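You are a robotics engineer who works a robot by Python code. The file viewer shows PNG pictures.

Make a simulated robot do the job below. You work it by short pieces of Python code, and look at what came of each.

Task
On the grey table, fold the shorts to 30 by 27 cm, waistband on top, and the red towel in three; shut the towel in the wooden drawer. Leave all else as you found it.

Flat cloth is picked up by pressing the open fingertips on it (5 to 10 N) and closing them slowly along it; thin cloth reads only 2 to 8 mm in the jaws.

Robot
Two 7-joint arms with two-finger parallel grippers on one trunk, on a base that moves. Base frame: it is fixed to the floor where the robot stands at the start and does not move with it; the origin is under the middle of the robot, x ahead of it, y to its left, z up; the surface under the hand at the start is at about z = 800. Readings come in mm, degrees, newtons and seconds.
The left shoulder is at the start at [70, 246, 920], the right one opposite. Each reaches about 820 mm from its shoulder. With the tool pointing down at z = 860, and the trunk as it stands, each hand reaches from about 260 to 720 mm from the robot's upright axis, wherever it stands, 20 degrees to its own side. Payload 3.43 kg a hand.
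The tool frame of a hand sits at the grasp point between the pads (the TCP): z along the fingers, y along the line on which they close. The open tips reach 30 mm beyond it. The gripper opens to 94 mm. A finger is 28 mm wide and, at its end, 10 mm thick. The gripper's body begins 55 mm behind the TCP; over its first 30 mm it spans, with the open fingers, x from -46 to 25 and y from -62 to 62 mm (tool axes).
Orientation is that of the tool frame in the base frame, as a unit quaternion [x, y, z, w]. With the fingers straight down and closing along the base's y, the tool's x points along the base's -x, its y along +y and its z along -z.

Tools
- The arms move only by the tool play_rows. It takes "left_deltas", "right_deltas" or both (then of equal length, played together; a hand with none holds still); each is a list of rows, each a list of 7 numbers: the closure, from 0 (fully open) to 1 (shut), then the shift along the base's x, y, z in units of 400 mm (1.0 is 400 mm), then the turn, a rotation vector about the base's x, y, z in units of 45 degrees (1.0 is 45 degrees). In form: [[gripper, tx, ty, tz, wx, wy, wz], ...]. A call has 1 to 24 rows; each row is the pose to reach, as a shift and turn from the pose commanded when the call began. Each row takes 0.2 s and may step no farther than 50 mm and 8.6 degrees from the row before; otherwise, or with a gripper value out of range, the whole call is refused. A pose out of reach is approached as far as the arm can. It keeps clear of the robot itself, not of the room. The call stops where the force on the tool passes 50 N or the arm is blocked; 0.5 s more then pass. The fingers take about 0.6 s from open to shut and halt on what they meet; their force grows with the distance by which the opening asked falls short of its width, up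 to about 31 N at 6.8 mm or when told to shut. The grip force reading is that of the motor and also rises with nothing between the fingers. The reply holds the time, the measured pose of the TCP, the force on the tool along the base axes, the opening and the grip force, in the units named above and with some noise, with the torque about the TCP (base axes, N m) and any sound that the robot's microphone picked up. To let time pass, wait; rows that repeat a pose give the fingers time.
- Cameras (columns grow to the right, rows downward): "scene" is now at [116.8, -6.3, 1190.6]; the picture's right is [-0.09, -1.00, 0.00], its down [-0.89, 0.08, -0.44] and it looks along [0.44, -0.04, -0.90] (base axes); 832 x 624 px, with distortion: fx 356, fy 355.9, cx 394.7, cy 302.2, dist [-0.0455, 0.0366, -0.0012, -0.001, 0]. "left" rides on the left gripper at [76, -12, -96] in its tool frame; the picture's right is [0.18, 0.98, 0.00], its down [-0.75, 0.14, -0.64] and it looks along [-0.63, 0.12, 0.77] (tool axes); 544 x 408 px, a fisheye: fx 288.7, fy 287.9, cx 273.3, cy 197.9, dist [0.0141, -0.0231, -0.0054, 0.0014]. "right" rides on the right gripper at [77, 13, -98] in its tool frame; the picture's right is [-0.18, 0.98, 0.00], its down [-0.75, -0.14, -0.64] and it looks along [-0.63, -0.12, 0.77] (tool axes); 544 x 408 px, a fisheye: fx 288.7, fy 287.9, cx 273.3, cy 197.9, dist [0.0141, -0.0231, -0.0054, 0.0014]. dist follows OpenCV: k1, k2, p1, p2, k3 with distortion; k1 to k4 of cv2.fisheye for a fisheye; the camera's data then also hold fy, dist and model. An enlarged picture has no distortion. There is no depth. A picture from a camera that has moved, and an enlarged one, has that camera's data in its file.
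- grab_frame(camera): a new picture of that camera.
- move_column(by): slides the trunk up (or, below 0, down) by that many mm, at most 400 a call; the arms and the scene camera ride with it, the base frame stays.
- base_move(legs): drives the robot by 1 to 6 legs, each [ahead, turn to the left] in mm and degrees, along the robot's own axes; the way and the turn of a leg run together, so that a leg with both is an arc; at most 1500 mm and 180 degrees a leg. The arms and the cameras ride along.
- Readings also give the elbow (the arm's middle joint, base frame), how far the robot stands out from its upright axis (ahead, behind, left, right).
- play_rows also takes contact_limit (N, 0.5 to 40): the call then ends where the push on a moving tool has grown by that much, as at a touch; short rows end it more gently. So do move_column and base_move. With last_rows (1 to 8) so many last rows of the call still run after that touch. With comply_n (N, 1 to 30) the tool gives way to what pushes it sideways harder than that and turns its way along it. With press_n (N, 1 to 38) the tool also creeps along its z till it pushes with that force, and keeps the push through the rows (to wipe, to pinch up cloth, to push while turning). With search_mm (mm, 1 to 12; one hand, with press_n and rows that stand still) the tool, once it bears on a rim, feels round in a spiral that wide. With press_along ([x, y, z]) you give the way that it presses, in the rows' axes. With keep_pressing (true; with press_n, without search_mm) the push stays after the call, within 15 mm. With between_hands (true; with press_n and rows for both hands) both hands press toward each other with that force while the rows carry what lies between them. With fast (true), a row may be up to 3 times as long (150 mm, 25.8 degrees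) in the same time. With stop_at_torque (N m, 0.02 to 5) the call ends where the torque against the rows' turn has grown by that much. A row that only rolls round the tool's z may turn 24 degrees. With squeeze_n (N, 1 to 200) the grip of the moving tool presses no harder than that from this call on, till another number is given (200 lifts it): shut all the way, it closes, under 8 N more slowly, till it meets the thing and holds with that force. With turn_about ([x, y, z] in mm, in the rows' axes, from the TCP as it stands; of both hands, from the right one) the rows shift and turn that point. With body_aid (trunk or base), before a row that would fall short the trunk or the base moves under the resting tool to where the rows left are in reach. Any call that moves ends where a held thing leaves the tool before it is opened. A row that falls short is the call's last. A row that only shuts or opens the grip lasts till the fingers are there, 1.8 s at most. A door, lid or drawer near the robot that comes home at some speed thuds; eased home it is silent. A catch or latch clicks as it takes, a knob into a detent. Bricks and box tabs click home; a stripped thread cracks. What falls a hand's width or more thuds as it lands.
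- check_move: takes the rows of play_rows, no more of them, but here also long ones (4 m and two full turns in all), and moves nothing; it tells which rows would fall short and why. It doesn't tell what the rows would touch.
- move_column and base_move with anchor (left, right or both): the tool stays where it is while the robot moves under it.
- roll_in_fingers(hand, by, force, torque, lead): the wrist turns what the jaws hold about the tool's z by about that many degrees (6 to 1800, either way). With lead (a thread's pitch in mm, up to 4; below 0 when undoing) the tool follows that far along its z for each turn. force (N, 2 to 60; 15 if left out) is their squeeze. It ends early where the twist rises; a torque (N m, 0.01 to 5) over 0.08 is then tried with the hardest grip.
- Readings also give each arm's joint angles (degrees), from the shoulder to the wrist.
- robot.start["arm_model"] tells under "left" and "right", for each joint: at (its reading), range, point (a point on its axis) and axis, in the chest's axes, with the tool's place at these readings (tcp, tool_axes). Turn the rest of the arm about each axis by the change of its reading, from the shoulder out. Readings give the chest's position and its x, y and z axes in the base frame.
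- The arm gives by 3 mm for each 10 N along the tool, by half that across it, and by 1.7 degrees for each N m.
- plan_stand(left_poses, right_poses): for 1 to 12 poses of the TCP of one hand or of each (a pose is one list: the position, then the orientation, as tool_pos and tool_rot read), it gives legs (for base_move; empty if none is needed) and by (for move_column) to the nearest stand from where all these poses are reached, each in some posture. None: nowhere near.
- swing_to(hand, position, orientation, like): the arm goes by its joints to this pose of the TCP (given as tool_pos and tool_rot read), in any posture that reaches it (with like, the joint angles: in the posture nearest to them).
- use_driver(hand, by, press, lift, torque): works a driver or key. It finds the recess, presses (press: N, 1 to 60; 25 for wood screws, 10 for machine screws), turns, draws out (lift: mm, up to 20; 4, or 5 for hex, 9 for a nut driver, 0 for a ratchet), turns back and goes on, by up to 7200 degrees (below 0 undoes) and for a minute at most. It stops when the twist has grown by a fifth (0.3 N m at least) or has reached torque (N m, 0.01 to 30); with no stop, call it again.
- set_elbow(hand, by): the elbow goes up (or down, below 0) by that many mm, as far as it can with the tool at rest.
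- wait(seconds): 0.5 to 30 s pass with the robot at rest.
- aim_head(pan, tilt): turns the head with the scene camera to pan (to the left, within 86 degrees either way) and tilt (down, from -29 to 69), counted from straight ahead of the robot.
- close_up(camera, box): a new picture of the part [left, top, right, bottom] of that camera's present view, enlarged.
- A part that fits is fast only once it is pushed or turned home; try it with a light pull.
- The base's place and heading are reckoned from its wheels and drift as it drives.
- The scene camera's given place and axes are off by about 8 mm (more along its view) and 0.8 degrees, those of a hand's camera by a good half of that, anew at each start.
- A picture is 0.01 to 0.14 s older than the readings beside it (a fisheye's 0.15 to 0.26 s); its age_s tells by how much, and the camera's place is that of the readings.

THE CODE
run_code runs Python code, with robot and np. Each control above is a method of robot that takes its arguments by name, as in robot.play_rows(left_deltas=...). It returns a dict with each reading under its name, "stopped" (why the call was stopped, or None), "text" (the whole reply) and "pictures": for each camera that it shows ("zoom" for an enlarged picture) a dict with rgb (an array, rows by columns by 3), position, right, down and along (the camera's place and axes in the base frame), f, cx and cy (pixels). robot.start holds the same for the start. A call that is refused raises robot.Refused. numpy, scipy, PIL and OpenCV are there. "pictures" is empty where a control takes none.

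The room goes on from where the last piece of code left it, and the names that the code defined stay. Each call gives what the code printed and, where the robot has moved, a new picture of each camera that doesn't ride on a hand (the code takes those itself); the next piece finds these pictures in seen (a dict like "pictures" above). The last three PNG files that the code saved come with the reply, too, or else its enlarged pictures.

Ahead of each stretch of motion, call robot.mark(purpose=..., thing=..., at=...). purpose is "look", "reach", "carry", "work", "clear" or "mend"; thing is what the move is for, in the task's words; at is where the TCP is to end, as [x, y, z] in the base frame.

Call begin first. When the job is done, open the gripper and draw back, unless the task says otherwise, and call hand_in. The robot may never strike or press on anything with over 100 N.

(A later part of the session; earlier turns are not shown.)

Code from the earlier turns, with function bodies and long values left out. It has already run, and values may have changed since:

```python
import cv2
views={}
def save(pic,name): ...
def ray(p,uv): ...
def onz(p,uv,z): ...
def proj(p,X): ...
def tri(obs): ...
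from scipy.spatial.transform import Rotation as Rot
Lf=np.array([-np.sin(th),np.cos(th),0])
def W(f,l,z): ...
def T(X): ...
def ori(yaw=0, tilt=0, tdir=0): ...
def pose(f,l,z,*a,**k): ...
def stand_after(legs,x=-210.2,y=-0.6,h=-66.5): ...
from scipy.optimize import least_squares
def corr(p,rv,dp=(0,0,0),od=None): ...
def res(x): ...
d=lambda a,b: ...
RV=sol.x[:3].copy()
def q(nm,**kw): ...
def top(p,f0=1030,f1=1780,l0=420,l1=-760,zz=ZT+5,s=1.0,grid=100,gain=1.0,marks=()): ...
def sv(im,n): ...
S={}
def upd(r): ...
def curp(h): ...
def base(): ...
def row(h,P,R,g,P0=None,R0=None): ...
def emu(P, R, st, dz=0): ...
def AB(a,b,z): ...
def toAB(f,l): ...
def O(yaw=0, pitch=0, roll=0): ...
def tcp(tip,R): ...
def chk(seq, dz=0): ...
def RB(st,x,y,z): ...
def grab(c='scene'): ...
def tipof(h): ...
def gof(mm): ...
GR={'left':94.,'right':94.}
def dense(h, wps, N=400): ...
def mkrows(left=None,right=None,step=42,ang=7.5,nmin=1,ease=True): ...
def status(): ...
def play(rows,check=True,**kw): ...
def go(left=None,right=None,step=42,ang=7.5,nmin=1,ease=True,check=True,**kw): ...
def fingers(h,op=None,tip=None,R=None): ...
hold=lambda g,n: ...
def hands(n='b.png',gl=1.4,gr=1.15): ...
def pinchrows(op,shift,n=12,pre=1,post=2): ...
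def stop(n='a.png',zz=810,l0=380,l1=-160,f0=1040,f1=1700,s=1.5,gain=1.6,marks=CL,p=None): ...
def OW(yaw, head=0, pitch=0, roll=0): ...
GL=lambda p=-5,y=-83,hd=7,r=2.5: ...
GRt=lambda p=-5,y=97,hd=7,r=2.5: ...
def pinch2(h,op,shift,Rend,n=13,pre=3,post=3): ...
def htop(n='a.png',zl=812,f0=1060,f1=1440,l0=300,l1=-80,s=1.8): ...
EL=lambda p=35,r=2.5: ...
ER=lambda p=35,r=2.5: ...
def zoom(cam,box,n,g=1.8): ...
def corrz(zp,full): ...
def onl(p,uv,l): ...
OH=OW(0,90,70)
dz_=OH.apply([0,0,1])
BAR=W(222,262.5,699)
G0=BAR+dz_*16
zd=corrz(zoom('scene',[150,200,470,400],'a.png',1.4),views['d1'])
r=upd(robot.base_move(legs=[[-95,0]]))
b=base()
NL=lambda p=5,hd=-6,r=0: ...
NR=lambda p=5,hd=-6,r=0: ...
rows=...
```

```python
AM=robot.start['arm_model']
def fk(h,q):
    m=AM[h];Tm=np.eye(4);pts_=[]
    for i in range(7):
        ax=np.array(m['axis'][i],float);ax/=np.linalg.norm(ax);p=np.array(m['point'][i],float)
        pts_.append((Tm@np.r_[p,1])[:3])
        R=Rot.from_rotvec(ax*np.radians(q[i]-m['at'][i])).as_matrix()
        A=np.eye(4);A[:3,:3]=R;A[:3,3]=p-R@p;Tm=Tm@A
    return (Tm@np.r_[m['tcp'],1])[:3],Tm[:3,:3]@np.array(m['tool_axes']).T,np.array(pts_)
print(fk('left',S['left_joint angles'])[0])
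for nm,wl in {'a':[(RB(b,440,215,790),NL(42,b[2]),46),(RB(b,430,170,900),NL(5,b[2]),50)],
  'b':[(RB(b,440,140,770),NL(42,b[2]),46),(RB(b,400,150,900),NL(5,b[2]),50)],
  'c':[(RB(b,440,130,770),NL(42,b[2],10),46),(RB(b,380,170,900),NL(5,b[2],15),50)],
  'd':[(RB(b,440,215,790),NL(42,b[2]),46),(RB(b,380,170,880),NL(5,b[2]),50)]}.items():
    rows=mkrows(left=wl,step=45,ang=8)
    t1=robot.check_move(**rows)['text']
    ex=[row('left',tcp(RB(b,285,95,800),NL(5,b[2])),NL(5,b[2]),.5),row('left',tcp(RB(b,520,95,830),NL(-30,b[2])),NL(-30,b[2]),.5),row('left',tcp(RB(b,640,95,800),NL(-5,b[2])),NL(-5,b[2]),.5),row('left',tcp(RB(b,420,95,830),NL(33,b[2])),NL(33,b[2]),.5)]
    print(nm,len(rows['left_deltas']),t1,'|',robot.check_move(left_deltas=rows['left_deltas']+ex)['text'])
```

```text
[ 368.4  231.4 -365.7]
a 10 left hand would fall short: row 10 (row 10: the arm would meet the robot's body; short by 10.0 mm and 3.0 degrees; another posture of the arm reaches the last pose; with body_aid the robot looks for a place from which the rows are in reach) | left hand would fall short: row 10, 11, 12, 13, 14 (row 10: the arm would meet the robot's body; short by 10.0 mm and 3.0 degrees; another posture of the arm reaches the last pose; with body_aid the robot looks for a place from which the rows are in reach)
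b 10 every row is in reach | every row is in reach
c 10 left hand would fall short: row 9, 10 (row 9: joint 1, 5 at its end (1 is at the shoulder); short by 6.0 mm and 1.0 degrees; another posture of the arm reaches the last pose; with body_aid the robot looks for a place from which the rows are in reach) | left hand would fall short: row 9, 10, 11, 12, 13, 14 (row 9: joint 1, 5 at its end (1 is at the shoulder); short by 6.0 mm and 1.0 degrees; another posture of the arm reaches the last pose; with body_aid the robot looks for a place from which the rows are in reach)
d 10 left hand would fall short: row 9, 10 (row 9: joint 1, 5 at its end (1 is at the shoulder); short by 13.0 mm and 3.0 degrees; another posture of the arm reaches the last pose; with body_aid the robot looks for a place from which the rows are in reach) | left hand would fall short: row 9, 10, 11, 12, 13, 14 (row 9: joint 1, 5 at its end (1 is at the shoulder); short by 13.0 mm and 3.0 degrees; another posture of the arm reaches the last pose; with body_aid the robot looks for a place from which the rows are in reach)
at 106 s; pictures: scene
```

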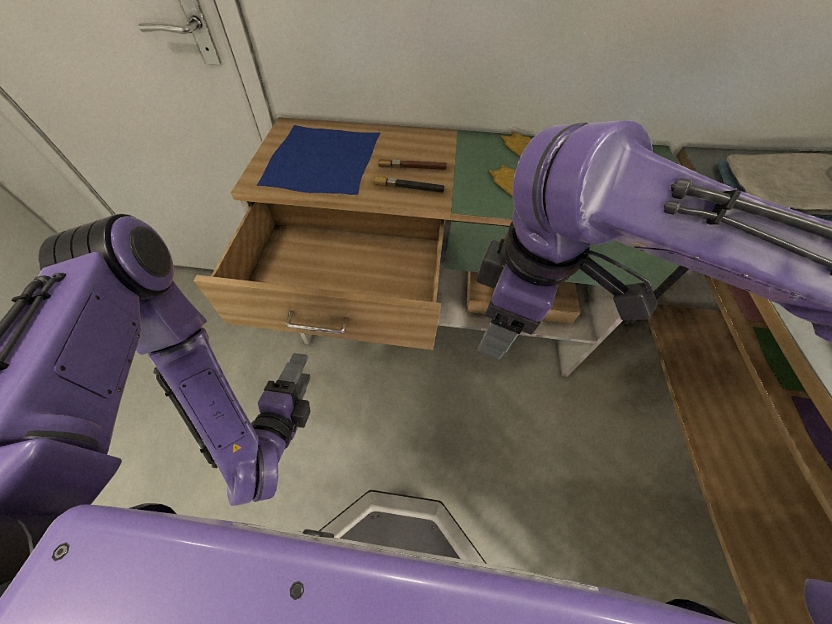

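```python
def chestT():
    return np.array(S['chest position'],float),np.array(S['chest axes'],float).T
def ik(h,P,R,q0):
    c,A=chestT();Pc=A.T@(P-c);Rc=A.T@R.as_matrix();rg=np.array(AM[h]['range'])
    def f(q):
        p,r_,_=fk(h,q);return np.r_[p-Pc,Rot.from_matrix(r_@Rc.T).as_rotvec()*200,(q-q0)*0.01]
    return least_squares(f,np.clip(q0,rg[:,0]+1,rg[:,1]-1),bounds=(rg[:,0],rg[:,1])).x
Rt=NL(5,b[2]);Pt=tcp(RB(b,380,185,920),Rt)
q1=ik('left',Pt,Rt,np.array([130,53,61,111,-33,-102,-24.]));q0=np.array(S['left_joint angles'])
print(q1)
for u in np.linspace(0,1,11):
    p,r_,pp=fk('left',q0+(q1-q0)*u);print(round(u,1),p+30*r_[:,2]+[0,0,1071],r_[:,2].round(2).tolist(),'wrist',pp[5]+[0,0,1071],'elb',pp[3]+[0,0,1071])
```

```text
[135.7  57.9  56.6 132.8 -45.1 -93.6   5.2]
0.0 [396.7 231.5 695.3] [0.94, 0.0, -0.33] wrist [189.4 231.1 768.9] elb [ 340.6  349.6 1044.4]
0.1 [421.8 262.6 708.9] [0.91, 0.21, -0.35] wrist [221.4 216.3 786.9] elb [ 335.9  364.3 1065.8]
0.2 [436.5 288.8 724.2] [0.83, 0.39, -0.39] wrist [252.9 203.3 810.1] elb [ 328.6  378.6 1086.3]
0.3 [442.2 307.5 739.9] [0.73, 0.52, -0.45] wrist [282.7 192.4 838.6] elb [ 319.   392.7 1105.7]
0.4 [441.2 316.7 755.8] [0.6, 0.6, -0.53] wrist [309.8 183.9 872.1] elb [ 307.2  406.4 1123.5]
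0.5 [435.8 315.4 772.5] [0.47, 0.63, -0.63] wrist [333.1 177.8 910.1] elb [ 293.4  419.7 1139.6]
0.6 [427.8 303.9 791.3] [0.35, 0.59, -0.73] wrist [351.6 174.3 952. ] elb [ 277.8  432.5 1153.6]
0.7 [418.5 283.1 813.9] [0.25, 0.5, -0.83] wrist [364.4 173.5 996.9] elb [ 260.7  444.8 1165.3]
0.8 [408.2 254.9 842.1] [0.17, 0.36, -0.92] wrist [ 370.9  175.3 1043.7] elb [ 242.4  456.7 1174.4]
0.9 [396.4 221.9 877. ] [0.12, 0.19, -0.97] wrist [ 370.6  179.8 1091.4] elb [ 223.2  467.9 1180.9]
1.0 [381.9 186.7 919.4] [0.09, 0.0, -1.0] wrist [ 363.1  186.6 1138.6] elb [ 203.6  478.5 1184.6]
at 106 s; pictures: none, as the robot has not moved
```

```python
robot.mark(purpose="reach", thing="red towel", at=list(W(1170,-420,834)))
r=upd(robot.swing_to(hand='left',position=list(Pt),orientation=list(Rt.as_quat()),like=list(q1))); print(r['stopped']); GR['left']=44.
status()
def solve_legs(target,form,x0):
    def f(x):
        p,h=stand_after2(form(x)); return np.r_[p-np.array(target[:2]),(h-target[2])*10]
    return form(least_squares(f,x0).x)
def stand_after2(legs):
    f,l,h=base()
    for d,tn in legs:
        a0=np.radians(h);a1=np.radians(h+tn);k=np.sinc((a1-a0)/2/np.pi)
        f+=d*k*np.cos((a0+a1)/2);l+=d*k*np.sin((a0+a1)/2);h+=tn
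    return np.array([f,l]),h
legs=solve_legs((872,-484,-6),lambda x:[[0,float(x[0])],[float(x[1]),float(x[2])]],[-92,420,-4]);print(legs)
r=upd(robot.base_move(legs=legs)); print(r['stopped']); status()
hands(); stop('a.png',zz=803,l0=-280,l1=-780,marks=[])
```

```text
None
left tip [268.3 -79.1 920.1] open 43.7 gf 0.0 F [ 0.8 -1.3  3.7] j [139.1, 56.8, 53.4, 133.1, -44.4, -91.7, 3.9] elb [ -19.6 -260.8 1194. ]
right tip [541.2 -88.6 954.5] open 56.2 gf 0.1 F [0.7 1.4 2.9] j [91.4, 40.8, 107.4, 123.6, -33.7, -127.6, 57.0] elb [ 868.9 -151.  1085. ]
base [ 455.2 -458.    90.4] chest z 1070.3 t 108.7
[[0, -91.53719091595713], [417.70895723734697, -4.862809084042883]]
None
left tip [1269.2 -314.8  919.6] open 43.7 gf 0.0 F [-1.3 -0.6  4.1] j [139.1, 56.8, 53.4, 132.9, -44.4, -91.6, 3.8] elb [1110.   -12.7 1194. ]
right tip [1237.1 -586.1  954.5] open 56.2 gf 0.0 F [ 1.4 -0.8  3.1] j [91.5, 40.8, 107.3, 123.6, -33.7, -127.5, 57.0] elb [1148.1 -908.1 1085. ]
base [ 874.6 -471.9   -4.3] chest z 1070.3 t 115.4
at 115 s; pictures: scene, b.png, a.png
```

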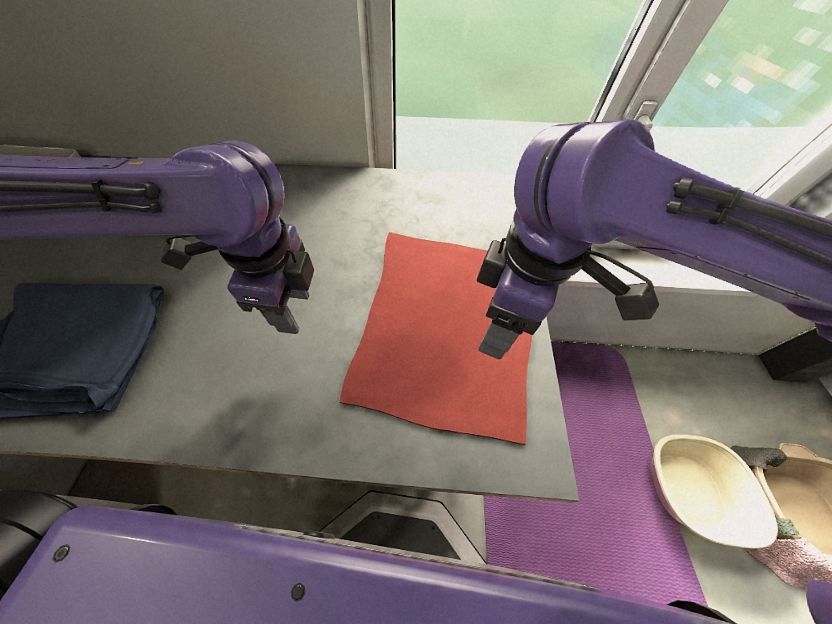

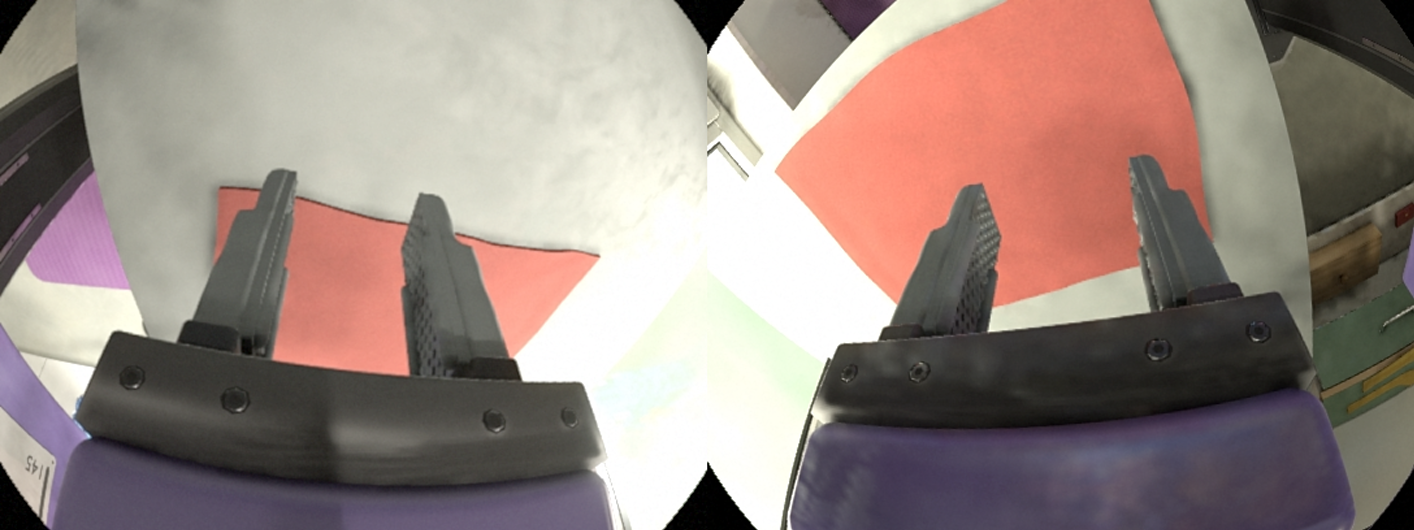

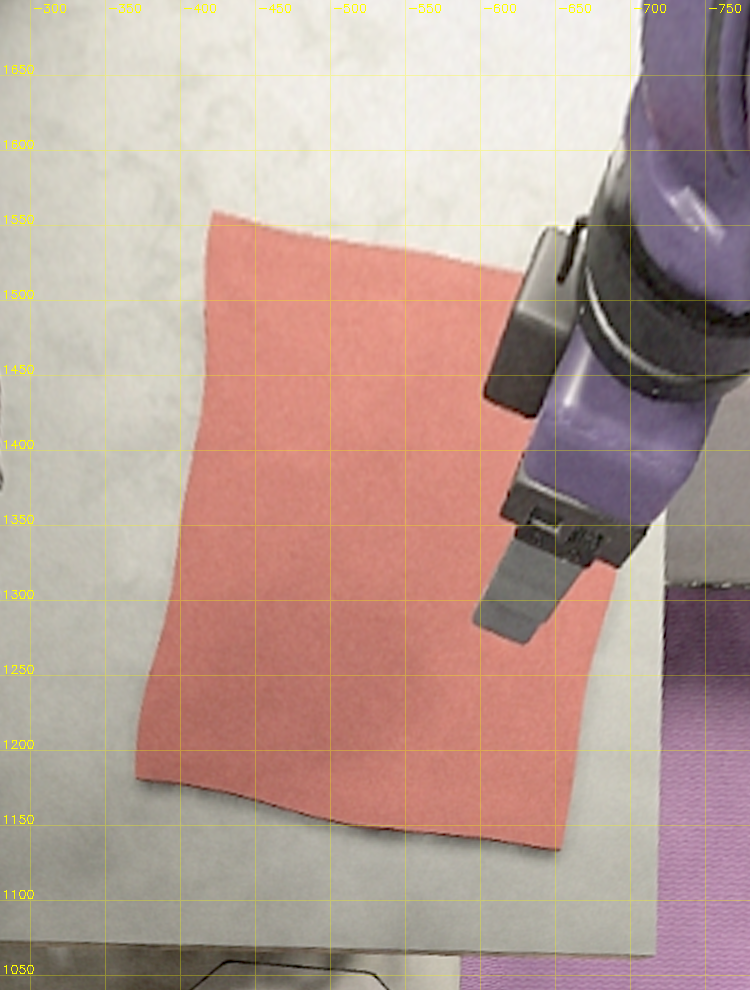

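```python
TA=np.radians(-8);T0=np.array([1153,-512.])
def TW(s,u,z): return W(T0[0]+s*np.cos(TA)-u*np.sin(TA),T0[1]+s*np.sin(TA)+u*np.cos(TA),z)
Sd=TW(1,0,0)-TW(0,0,0);Ud=TW(0,1,0)-TW(0,0,0)
NL=lambda p,y=0: OW(-98+y,-8+y,p,0); NR=lambda p,y=0: OW(82+y,-8+y,p,0)
b=base()
seq=[(b,(TW(s,95,z_),NL(p)),(TW(s,-95,z_),NR(p))) for s,z_,p in ((20,840,1.5),(20,797,1.5),(40,797,5),(120,875,-15),(210,815,-35),(260,860,-20),(365,840,-1.5),(365,797,-1.5),(345,797,-5),(260,880,15),(178,820,35),(130,880,10))]
print(chk(seq))
print([ (T(TW(s,u,0))[:2]) for s in (0,384) for u in (143,95,-95,-143)])
```

```text
every row is in reach
[array([1172.9, -370.4]), array([1166.2, -417.9]), array([1139.8, -606.1]), array([1133.1, -653.6]), array([1553.2, -423.8]), array([1546.5, -471.4]), array([1520. , -659.5]), array([1513.4, -707.1])]
at 115 s; pictures: scene
```

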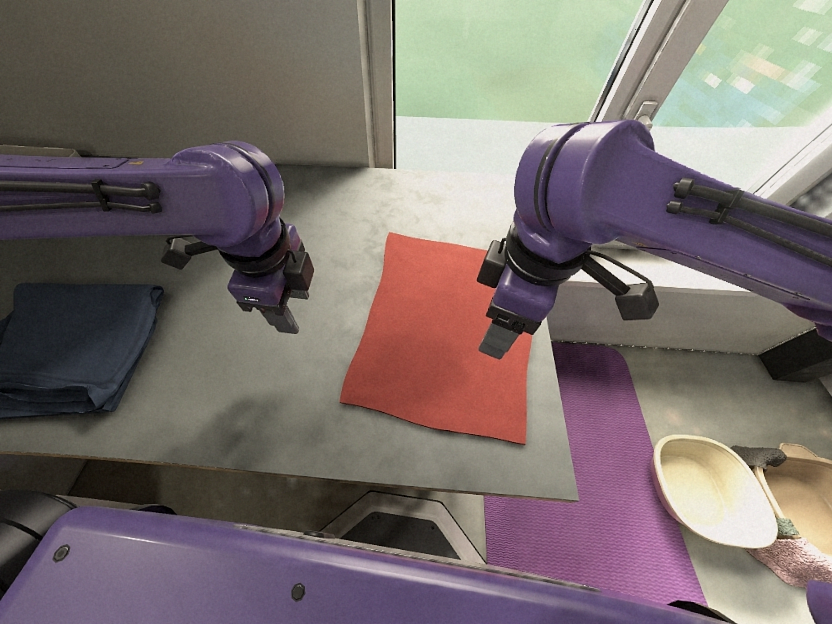

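```python
robot.mark(purpose="reach", thing="red towel", at=list(TW(26,95,832)))
go(left=[(TW(45,130,875),NL(2),48),(TW(26,95,828),NL(1.5),48)],right=[(TW(45,-92,880),NR(1),50),(TW(17,-95,828),NR(1.5),48)],step=40)
status(); hands(gl=1,gr=1)
def ftop(n='a.png',zz=803,d=70):
    ims=[]
    for h,k in (('left','L'),('right','R')):
        c=T(tipof(h)); ims.append(top(views[k],zz=zz,f0=int(c[0])-d,f1=int(c[0])+d,l0=int(c[1])+d,l1=int(c[1])-d,s=4,grid=20,marks=fingers(h)))
    sv(np.hstack(ims),n)
ftop()
```

```text
rows 6 stopped None ["left joints allow a turn about the tool's z of: [210.0, -230.0]", "right joints allow a turn about the tool's z of: [130.0, -240.0]"]
left tip [1190.9 -421.6  828.2] open 47.7 gf 0.0 F [-1.5 -0.8  4.3] j [125.2, 30.1, 57.1, 135.8, -58.5, -70.7, 20.2] elb [1196.2 -125.4 1209. ]
right tip [1155.7 -608.9  828.3] open 48.1 gf 0.0 F [ 1.6 -1.7  3. ] j [69.6, 49.2, 102.6, 143.7, -59.1, -122.9, 48.0] elb [1109. -938. 1003.]
base [ 874.5 -471.8   -4.3] chest z 1070.1 t 117.4
at 117 s; pictures: scene, b.png, a.png
```

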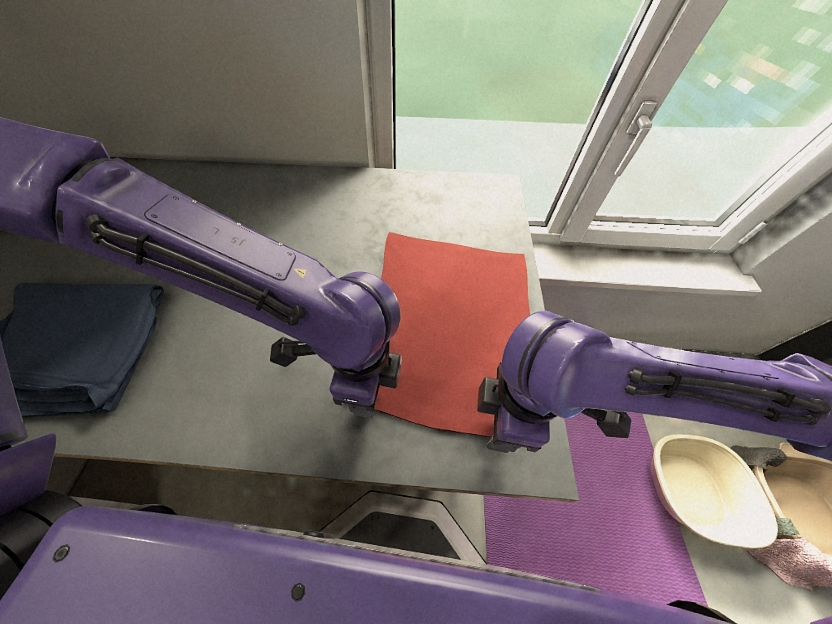

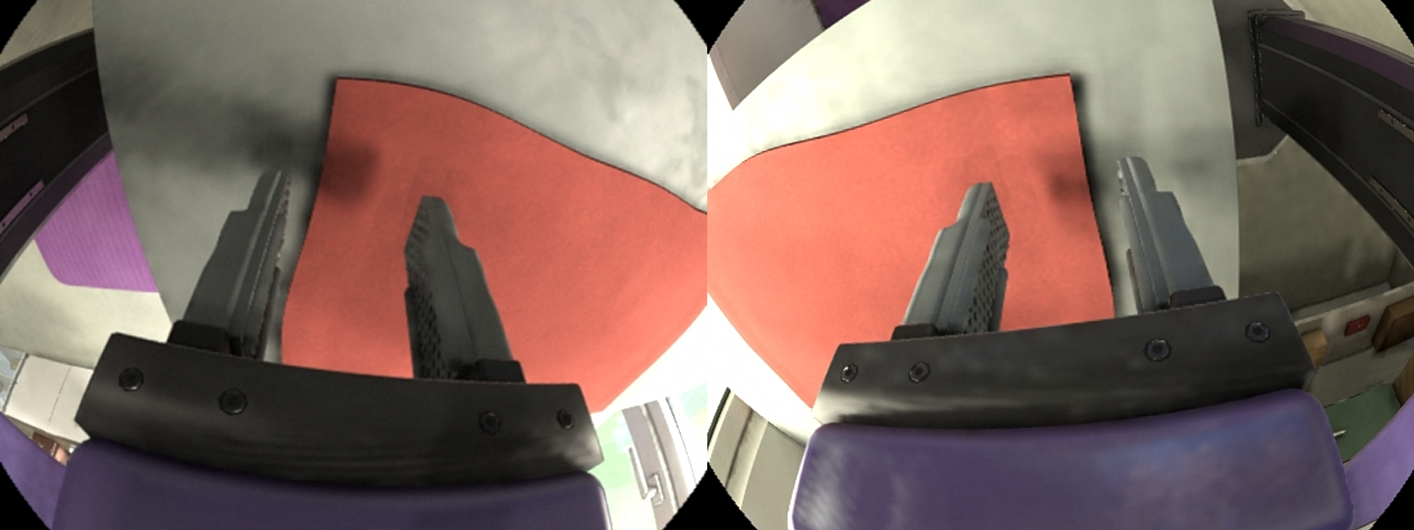

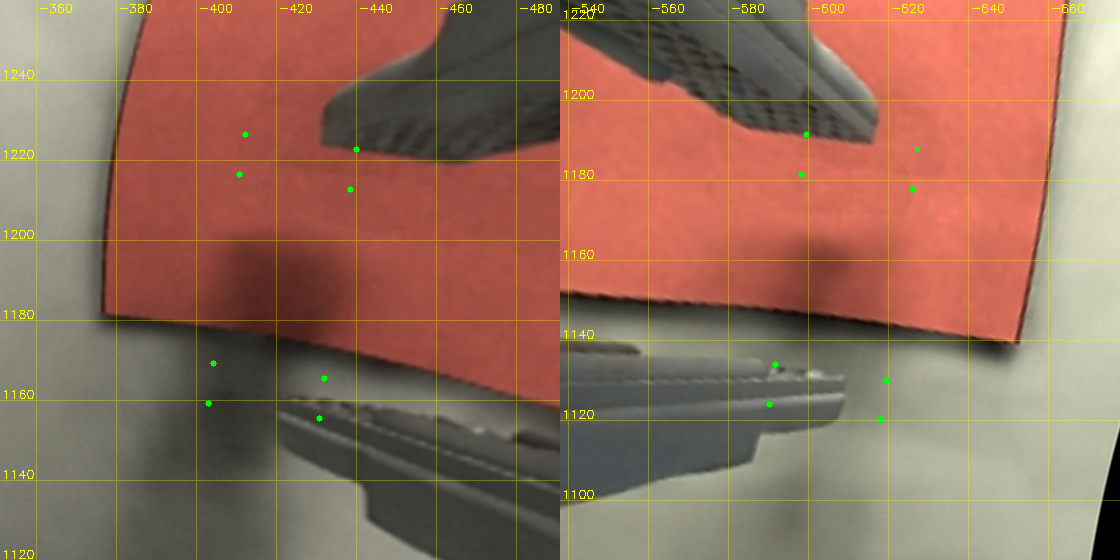

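```python
go(left=[(TW(28,95,805),NL(1.5),48)],right=[(TW(23,-95,805),NR(1.5),48)],step=14)
r=play(dict(left_deltas=hold(48,6),right_deltas=hold(48,6)),check=False,press_n=9,press_along=[0,0,-1],keep_pressing=True)
status()
robot.mark(purpose="work", thing="red towel", at=list(curp('left')[0]+Sd*21))
r=play(dict(left_deltas=pinch2('left',48,Sd*21,NL(4),n=10,pre=2),right_deltas=pinch2('right',48,Sd*21,NR(4),n=10,pre=2)),check=False,press_n=9,press_along=[0,0,-1])
status(); hands(gl=1,gr=1)
```

```text
rows 2 stopped None ["left joints allow a turn about the tool's z of: [210.0, -230.0]", "right joints allow a turn about the tool's z of: [130.0, -240.0]"]
rows 6 stopped None ["left joints allow a turn about the tool's z of: [210.0, -230.0]", "right joints allow a turn about the tool's z of: [130.0, -240.0]"]
left tip [1194.3 -421.5  802.8] open 47.7 gf 0.5 F [-0.7 -0.8  7.2] j [122.0, 28.1, 54.4, 134.7, -64.9, -67.8, 21.1] elb [1206.2 -135.3 1198. ]
right tip [1162.1 -609.3  802.1] open 48.1 gf 0.1 F [ 1.7 -1.9  9. ] j [63.6, 49.2, 102.1, 142.3, -67.2, -121.8, 45.5] elb [1100.4 -937.6  983. ]
base [ 874.5 -471.8   -4.3] chest z 1071.2 t 119.8
rows 15 stopped None ["left joints allow a turn about the tool's z of: [200.0, -230.0]", "right joints allow a turn about the tool's z of: [130.0, -230.0]"]
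left tip [1211.8 -424.7  802.6] open 4.4 gf 31.1 F [-5.  -1.7  7.9] j [122.1, 27.6, 53.7, 132.7, -66.6, -67.0, 20.6] elb [1206.3 -137.4 1198. ]
right tip [1179.9 -611.5  802.6] open 6.3 gf 10.1 F [-2.7 -0.  10.2] j [64.0, 49.3, 102.6, 140.0, -68.7, -120.9, 42.1] elb [1100.4 -937.6  984. ]
base [ 874.5 -471.8   -4.3] chest z 1071.2 t 123.0
at 123 s; pictures: scene, b.png
```

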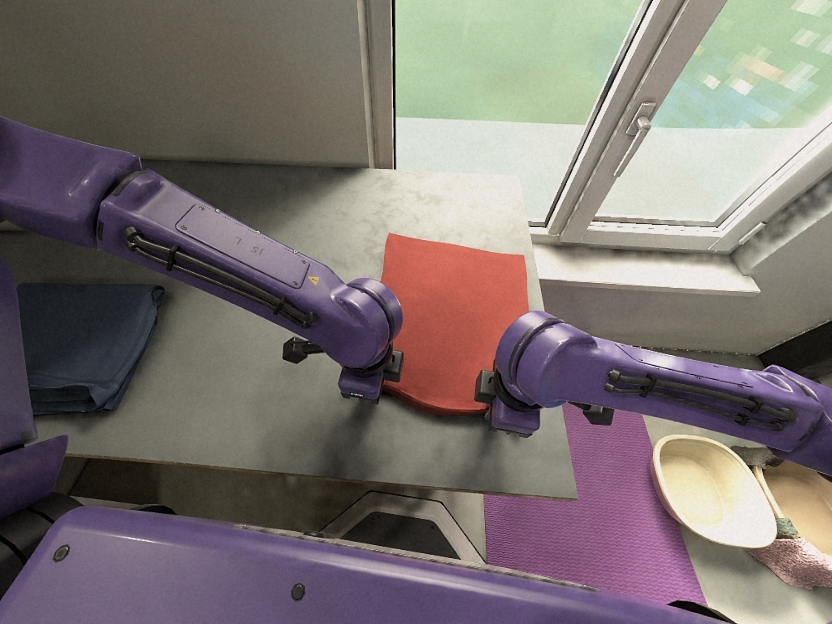

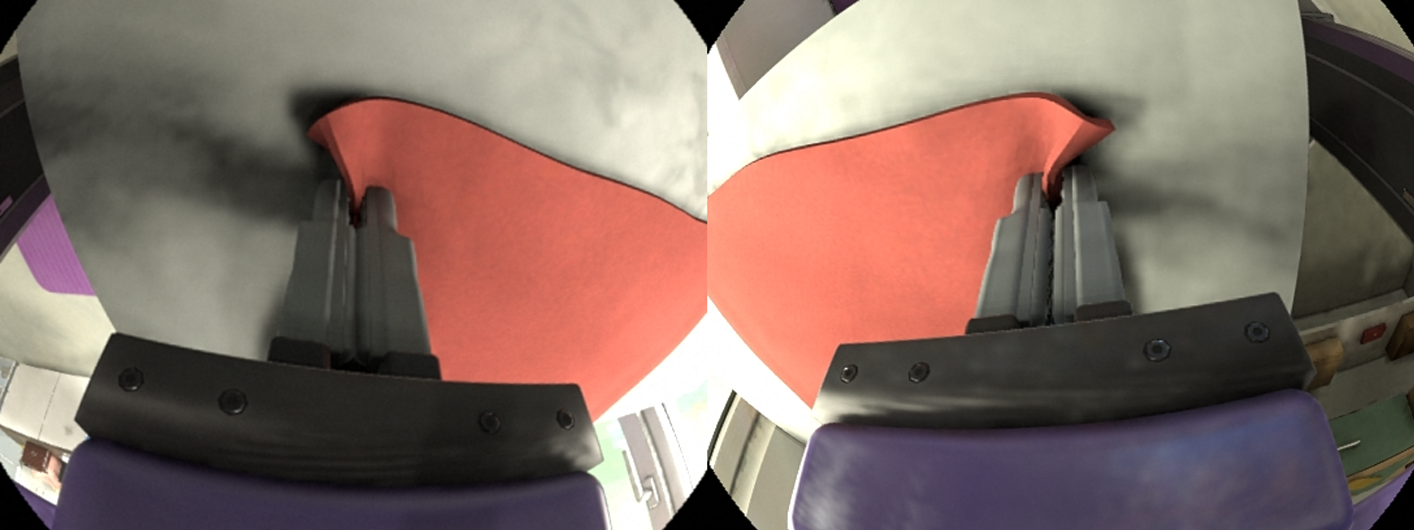

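```python
robot.mark(purpose="work", thing="red towel", at=list(tcp(TW(203,95,817),NL(-35))))
arc=[(60,838,2),(100,868,-8),(148,870,-18),(186,846,-28),(203,817,-35)]
go(left=[(TW(s,95,z_),NL(p),0) for s,z_,p in arc],right=[(TW(s-3+7*i/4,-95,z_),NR(p),0) for i,(s,z_,p) in enumerate(arc)],step=22,ang=6)
status(); hands(gl=1,gr=1)
def ttop(p,zz=805,s=2,s0=-10,s1=420,u0=190,u1=-190,gain=1):
    ss=np.arange(s1,s0,-1/s);uu=np.arange(u0,u1,-1/s);U_,S2=np.meshgrid(uu,ss)
    X=TW(0,0,zz)+S2[...,None]*Sd+U_[...,None]*Ud
    uv=proj(p,X.reshape(-1,3)).reshape(len(ss),len(uu),2).astype(np.float32)
    im=cv2.remap(np.asarray(p['rgb']).astype(np.uint8),uv[...,0],uv[...,1],cv2.INTER_CUBIC);ov=im.copy()
    for v in range(0,int(s1),20):
        cv2.line(ov,(0,int((s1-v)*s)),(im.shape[1],int((s1-v)*s)),(0,0,255),1)
    for v in range(-180,181,20):
        cv2.line(ov,(int((u0-v)*s),0),(int((u0-v)*s),im.shape[0]),(0,0,255),1)
    im=cv2.addWeighted(ov,.2,im,.8,0)
    for v in range(0,int(s1),20): cv2.putText(im,str(v),(2,int((s1-v)*s)-2),0,.4,(0,0,255),1)
    for v in range(-160,161,40): cv2.putText(im,str(v),(int((u0-v)*s)+2,12),0,.4,(0,0,255),1)
    return im
views['S']=grab(); sv(ttop(corr(views['S'],RV)),'a.png')
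```

```text
rows 13 stopped None ["left joints allow a turn about the tool's z of: [200.0, -210.0]", "right joints allow a turn about the tool's z of: [220.0, -200.0]"]
left tip [1369.8 -446.5  814.5] open 4.4 gf 30.8 F [-2.1 -1.1  5.7] j [98.4, 4.3, 56.0, 52.8, 0.8, -121.9, -12.9] elb [1251.6 -256.3 1097. ]
right tip [1348.4 -635.6  814.7] open 4.4 gf 31.3 F [ 0.7 -2.1  2.7] j [79.4, 23.6, 94.6, 65.6, -17.5, -142.8, 15.3] elb [1189.7 -832.5 1022. ]
base [ 874.5 -471.8   -4.3] chest z 1070.9 t 126.2
at 126 s; pictures: scene, b.png, a.png
```

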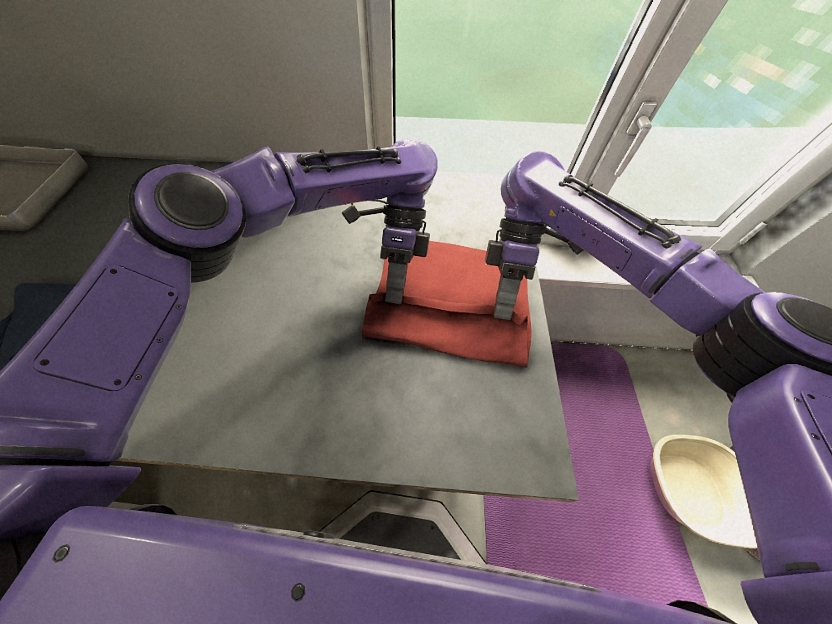

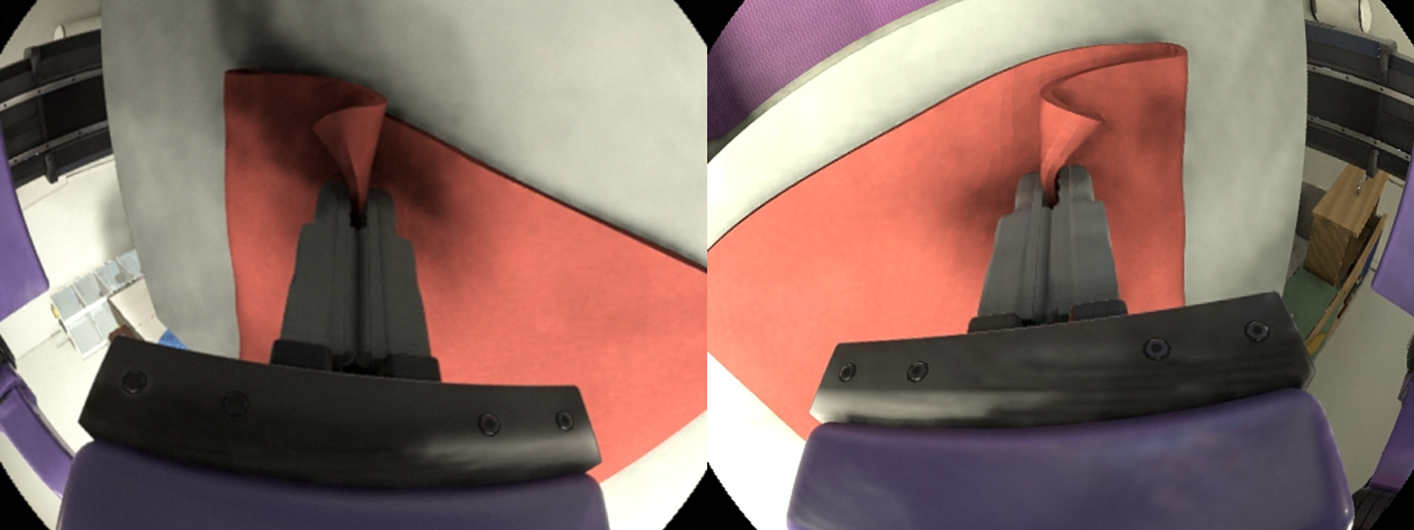

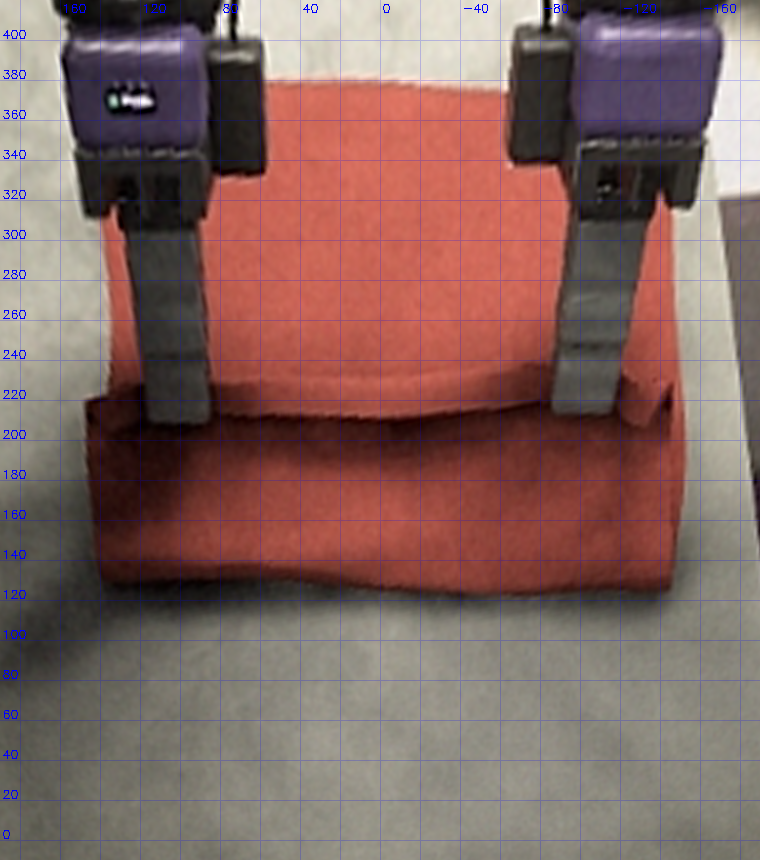

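```python
robot.mark(purpose="reach", thing="red towel", at=list(TW(364,95,858)))
seq=[(205,818,-35,14),(210,820,-33,22),(221,820,-29,22),(236,819,-24,22),(252,819,-19,22),(270,824,-14,26),(296,836,-9,36),(328,842,-5,44),(354,838,-2,48),(364,832,-1.5,48)]
play(dict(left_deltas=[row('left',tcp(TW(s,95,z_),NL(p)),NL(p),gof(o)) for s,z_,p,o in seq],right_deltas=[row('right',tcp(TW(s+4-10*i/9,-95,z_),NR(p)),NR(p),gof(o)) for i,(s,z_,p,o) in enumerate(seq)]))
status(); hands(gl=1,gr=1); ftop('c.png')
views['S']=grab(); sv(ttop(corr(views['S'],RV)),'a.png')
```

```text
rows 10 stopped None ["left joints allow a turn about the tool's z of: [140.0, -210.0]", "right joints allow a turn about the tool's z of: [190.0, -170.0]"]
left tip [1526.9 -468.2  831.8] open 47.7 gf 0.1 F [-1.6 -0.9  4. ] j [96.8, -4.6, 58.6, 29.8, -27.4, -99.2, -33.5] elb [1244.7 -302.4 1089. ]
right tip [1493.2 -656.   831.9] open 48.5 gf 0.0 F [ 1.3 -1.1  3.7] j [78.0, 17.4, 110.2, 55.9, -65.8, -121.7, -9.1] elb [1199.9 -804.1 1021. ]
base [ 874.5 -471.8   -4.3] chest z 1070.5 t 128.8
at 129 s; pictures: scene, b.png, c.png, a.png
```

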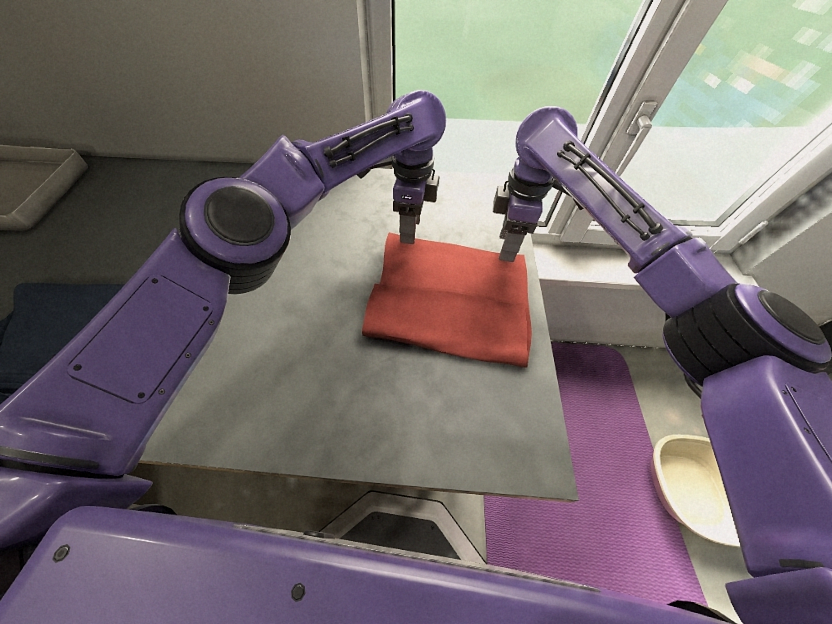

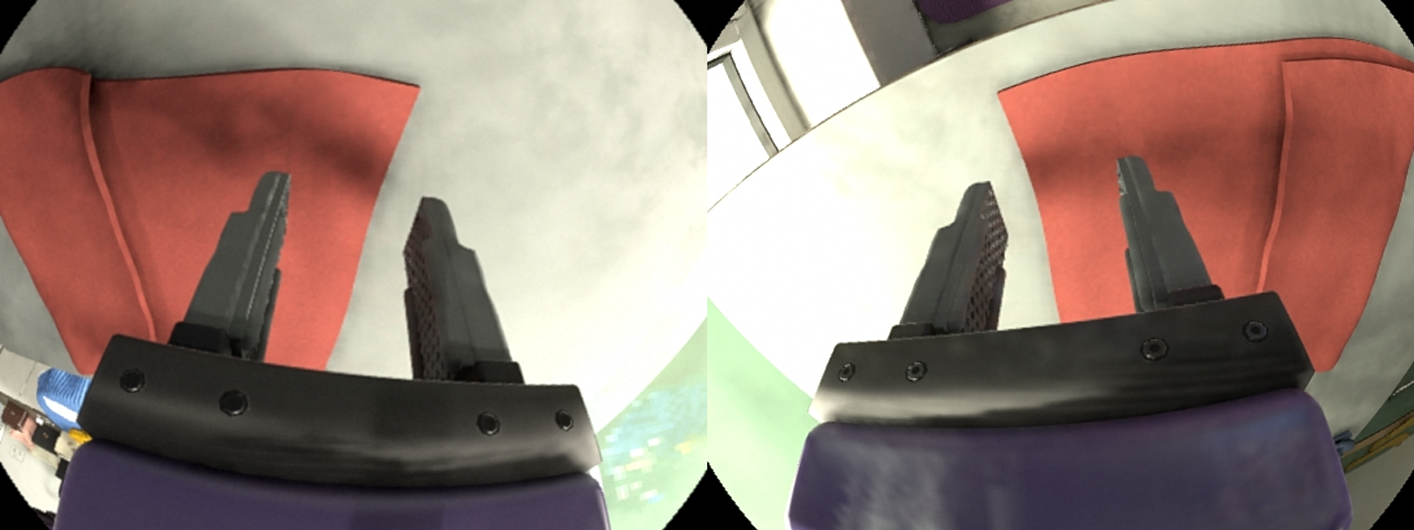

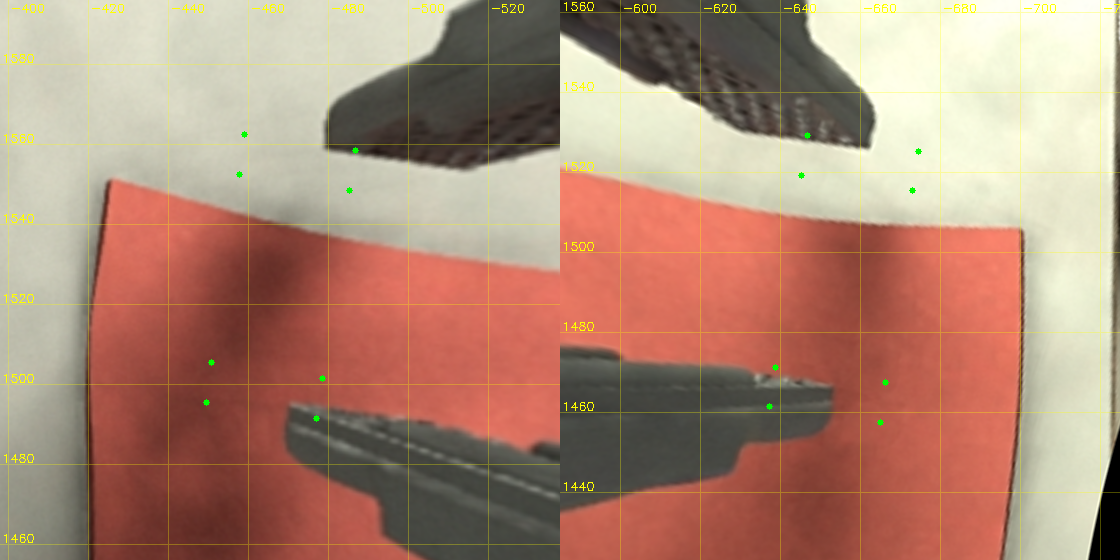

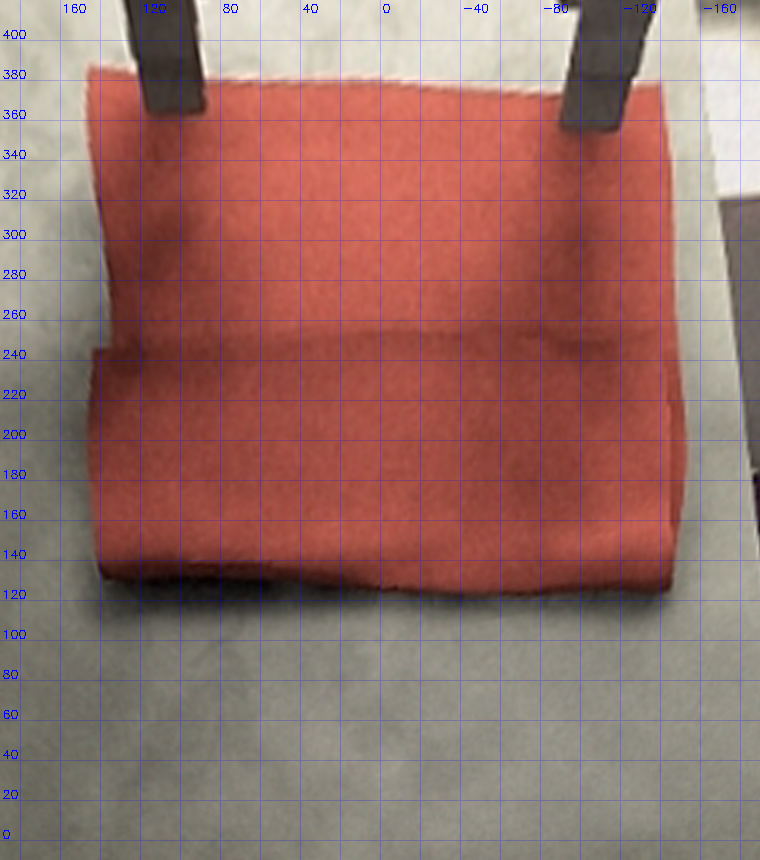

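```python
go(left=[(TW(362,95,804),NL(-1.5),48)],right=[(TW(355,-95,804),NR(-1.5),48)],step=14)
r=play(dict(left_deltas=hold(48,5),right_deltas=hold(48,5)),check=False,press_n=9,press_along=[0,0,-1],keep_pressing=True)
status()
robot.mark(purpose="work", thing="red towel", at=list(curp('left')[0]-Sd*21))
r=play(dict(left_deltas=pinch2('left',48,-Sd*21,NL(-4),n=10,pre=2),right_deltas=pinch2('right',48,-Sd*21,NR(-4),n=10,pre=2)),check=False,press_n=9,press_along=[0,0,-1])
status(); hands(gl=1,gr=1)
def toS(h): d=tipof(h)-TW(0,0,0); return np.array([d@Sd,d@Ud,d[2]])
print(toS('left'),toS('right'))
```

```text
rows 2 stopped None ["left joints allow a turn about the tool's z of: [140.0, -220.0]", "right joints allow a turn about the tool's z of: [190.0, -160.0]"]
rows 5 stopped None ["left joints allow a turn about the tool's z of: [140.0, -220.0]", "right joints allow a turn about the tool's z of: [190.0, -160.0]"]
left tip [1524.9 -468.4  802.4] open 47.4 gf 0.1 F [ 0.2 -1.6  7.5] j [94.2, -5.0, 57.1, 29.5, -28.9, -95.4, -35.1] elb [1245.2 -303.7 1076. ]
right tip [1492.4 -655.5  802.4] open 48.1 gf 0.0 F [ 2.8 -2.6  9.3] j [74.7, 17.4, 110.6, 56.2, -70.5, -117.6, -11.6] elb [1196.7 -803.9 1006. ]
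base [ 874.5 -471.8   -4.3] chest z 1070.8 t 131.0
rows 15 stopped None ["left joints allow a turn about the tool's z of: [150.0, -220.0]", "right joints allow a turn about the tool's z of: [190.0, -170.0]"]
left tip [1506.  -465.8  802.3] open 4.4 gf 31.1 F [ 3.5 -2.9  8.9] j [97.9, -0.3, 56.2, 41.0, -28.8, -92.9, -31.5] elb [1248.8 -280.2 1094. ]
right tip [1472.9 -652.2  802.6] open 6.3 gf 10.0 F [ 6.4 -0.8  7.8] j [74.7, 19.7, 108.9, 60.8, -65.6, -120.3, -6.9] elb [1192.8 -815.3 1006. ]
base [ 874.6 -471.9   -4.3] chest z 1070.7 t 134.2
[343.1  94.9 802.3] [336.3 -94.3 802.6]
at 134 s; pictures: scene, b.png
```

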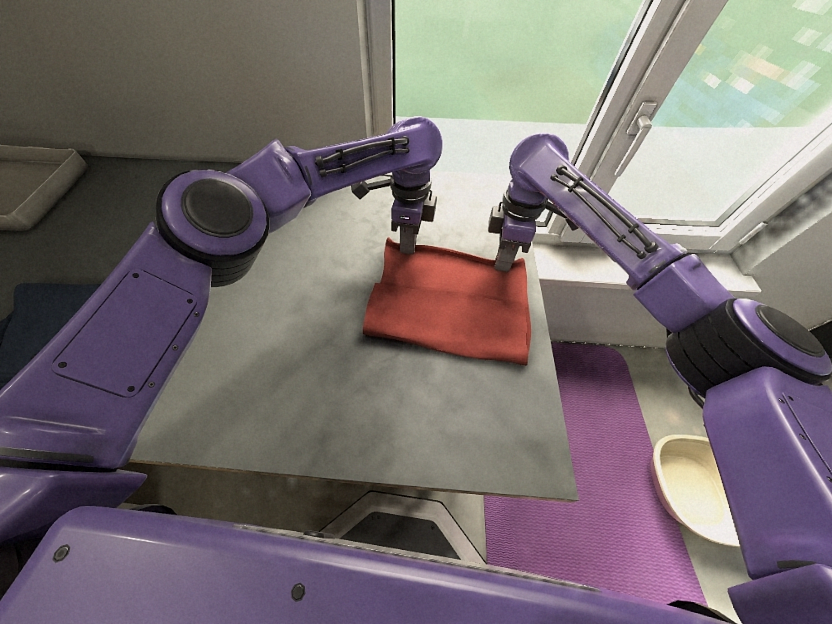

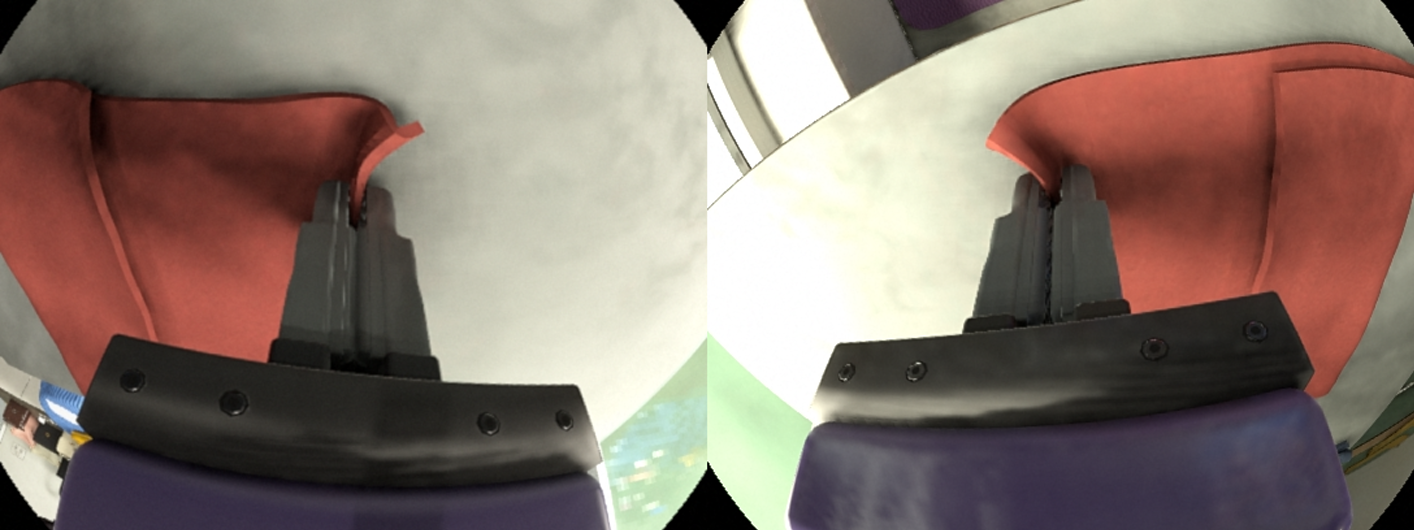

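```python
robot.mark(purpose="work", thing="red towel", at=list(tcp(TW(178,95,823),NL(35))))
arc=[(329,838,-2),(290,868,8),(238,872,18),(197,850,28),(178,823,35)]
go(left=[(TW(s,95,z_),NL(p),0) for s,z_,p in arc],right=[(TW(s-6+12*i/4,-95,z_),NR(p),0) for i,(s,z_,p) in enumerate(arc)],step=22,ang=6)
status(); hands(gl=1,gr=1)
views['S']=grab(); sv(np.hstack([ttop(corr(views['S'],RV),zz=808,s=1.5,s0=80,s1=330),ttop(views['L'],zz=808,s=1.5,s0=80,s1=330,u1=0),ttop(views['R'],zz=808,s=1.5,s0=80,s1=330,u0=0)]),'a.png')
```

```text
rows 12 stopped None ["left joints allow a turn about the tool's z of: [180.0, -130.0]", "right joints allow a turn about the tool's z of: [170.0, -210.0]"]
left tip [1341.  -442.8  820.6] open 4.4 gf 31.4 F [-1.1 -1.3  2.4] j [134.3, 12.0, 40.3, 128.2, -102.5, -53.7, 43.8] elb [1186.7 -207.4 1255. ]
right tip [1320.3 -631.7  820.3] open 4.4 gf 31.2 F [2.  0.6 3.9] j [64.8, 49.0, 99.8, 134.2, -106.5, -111.9, 30.9] elb [1103.1 -936.5  985. ]
base [ 874.5 -471.8   -4.3] chest z 1070.5 t 137.2
at 137 s; pictures: scene, b.png, a.png
```

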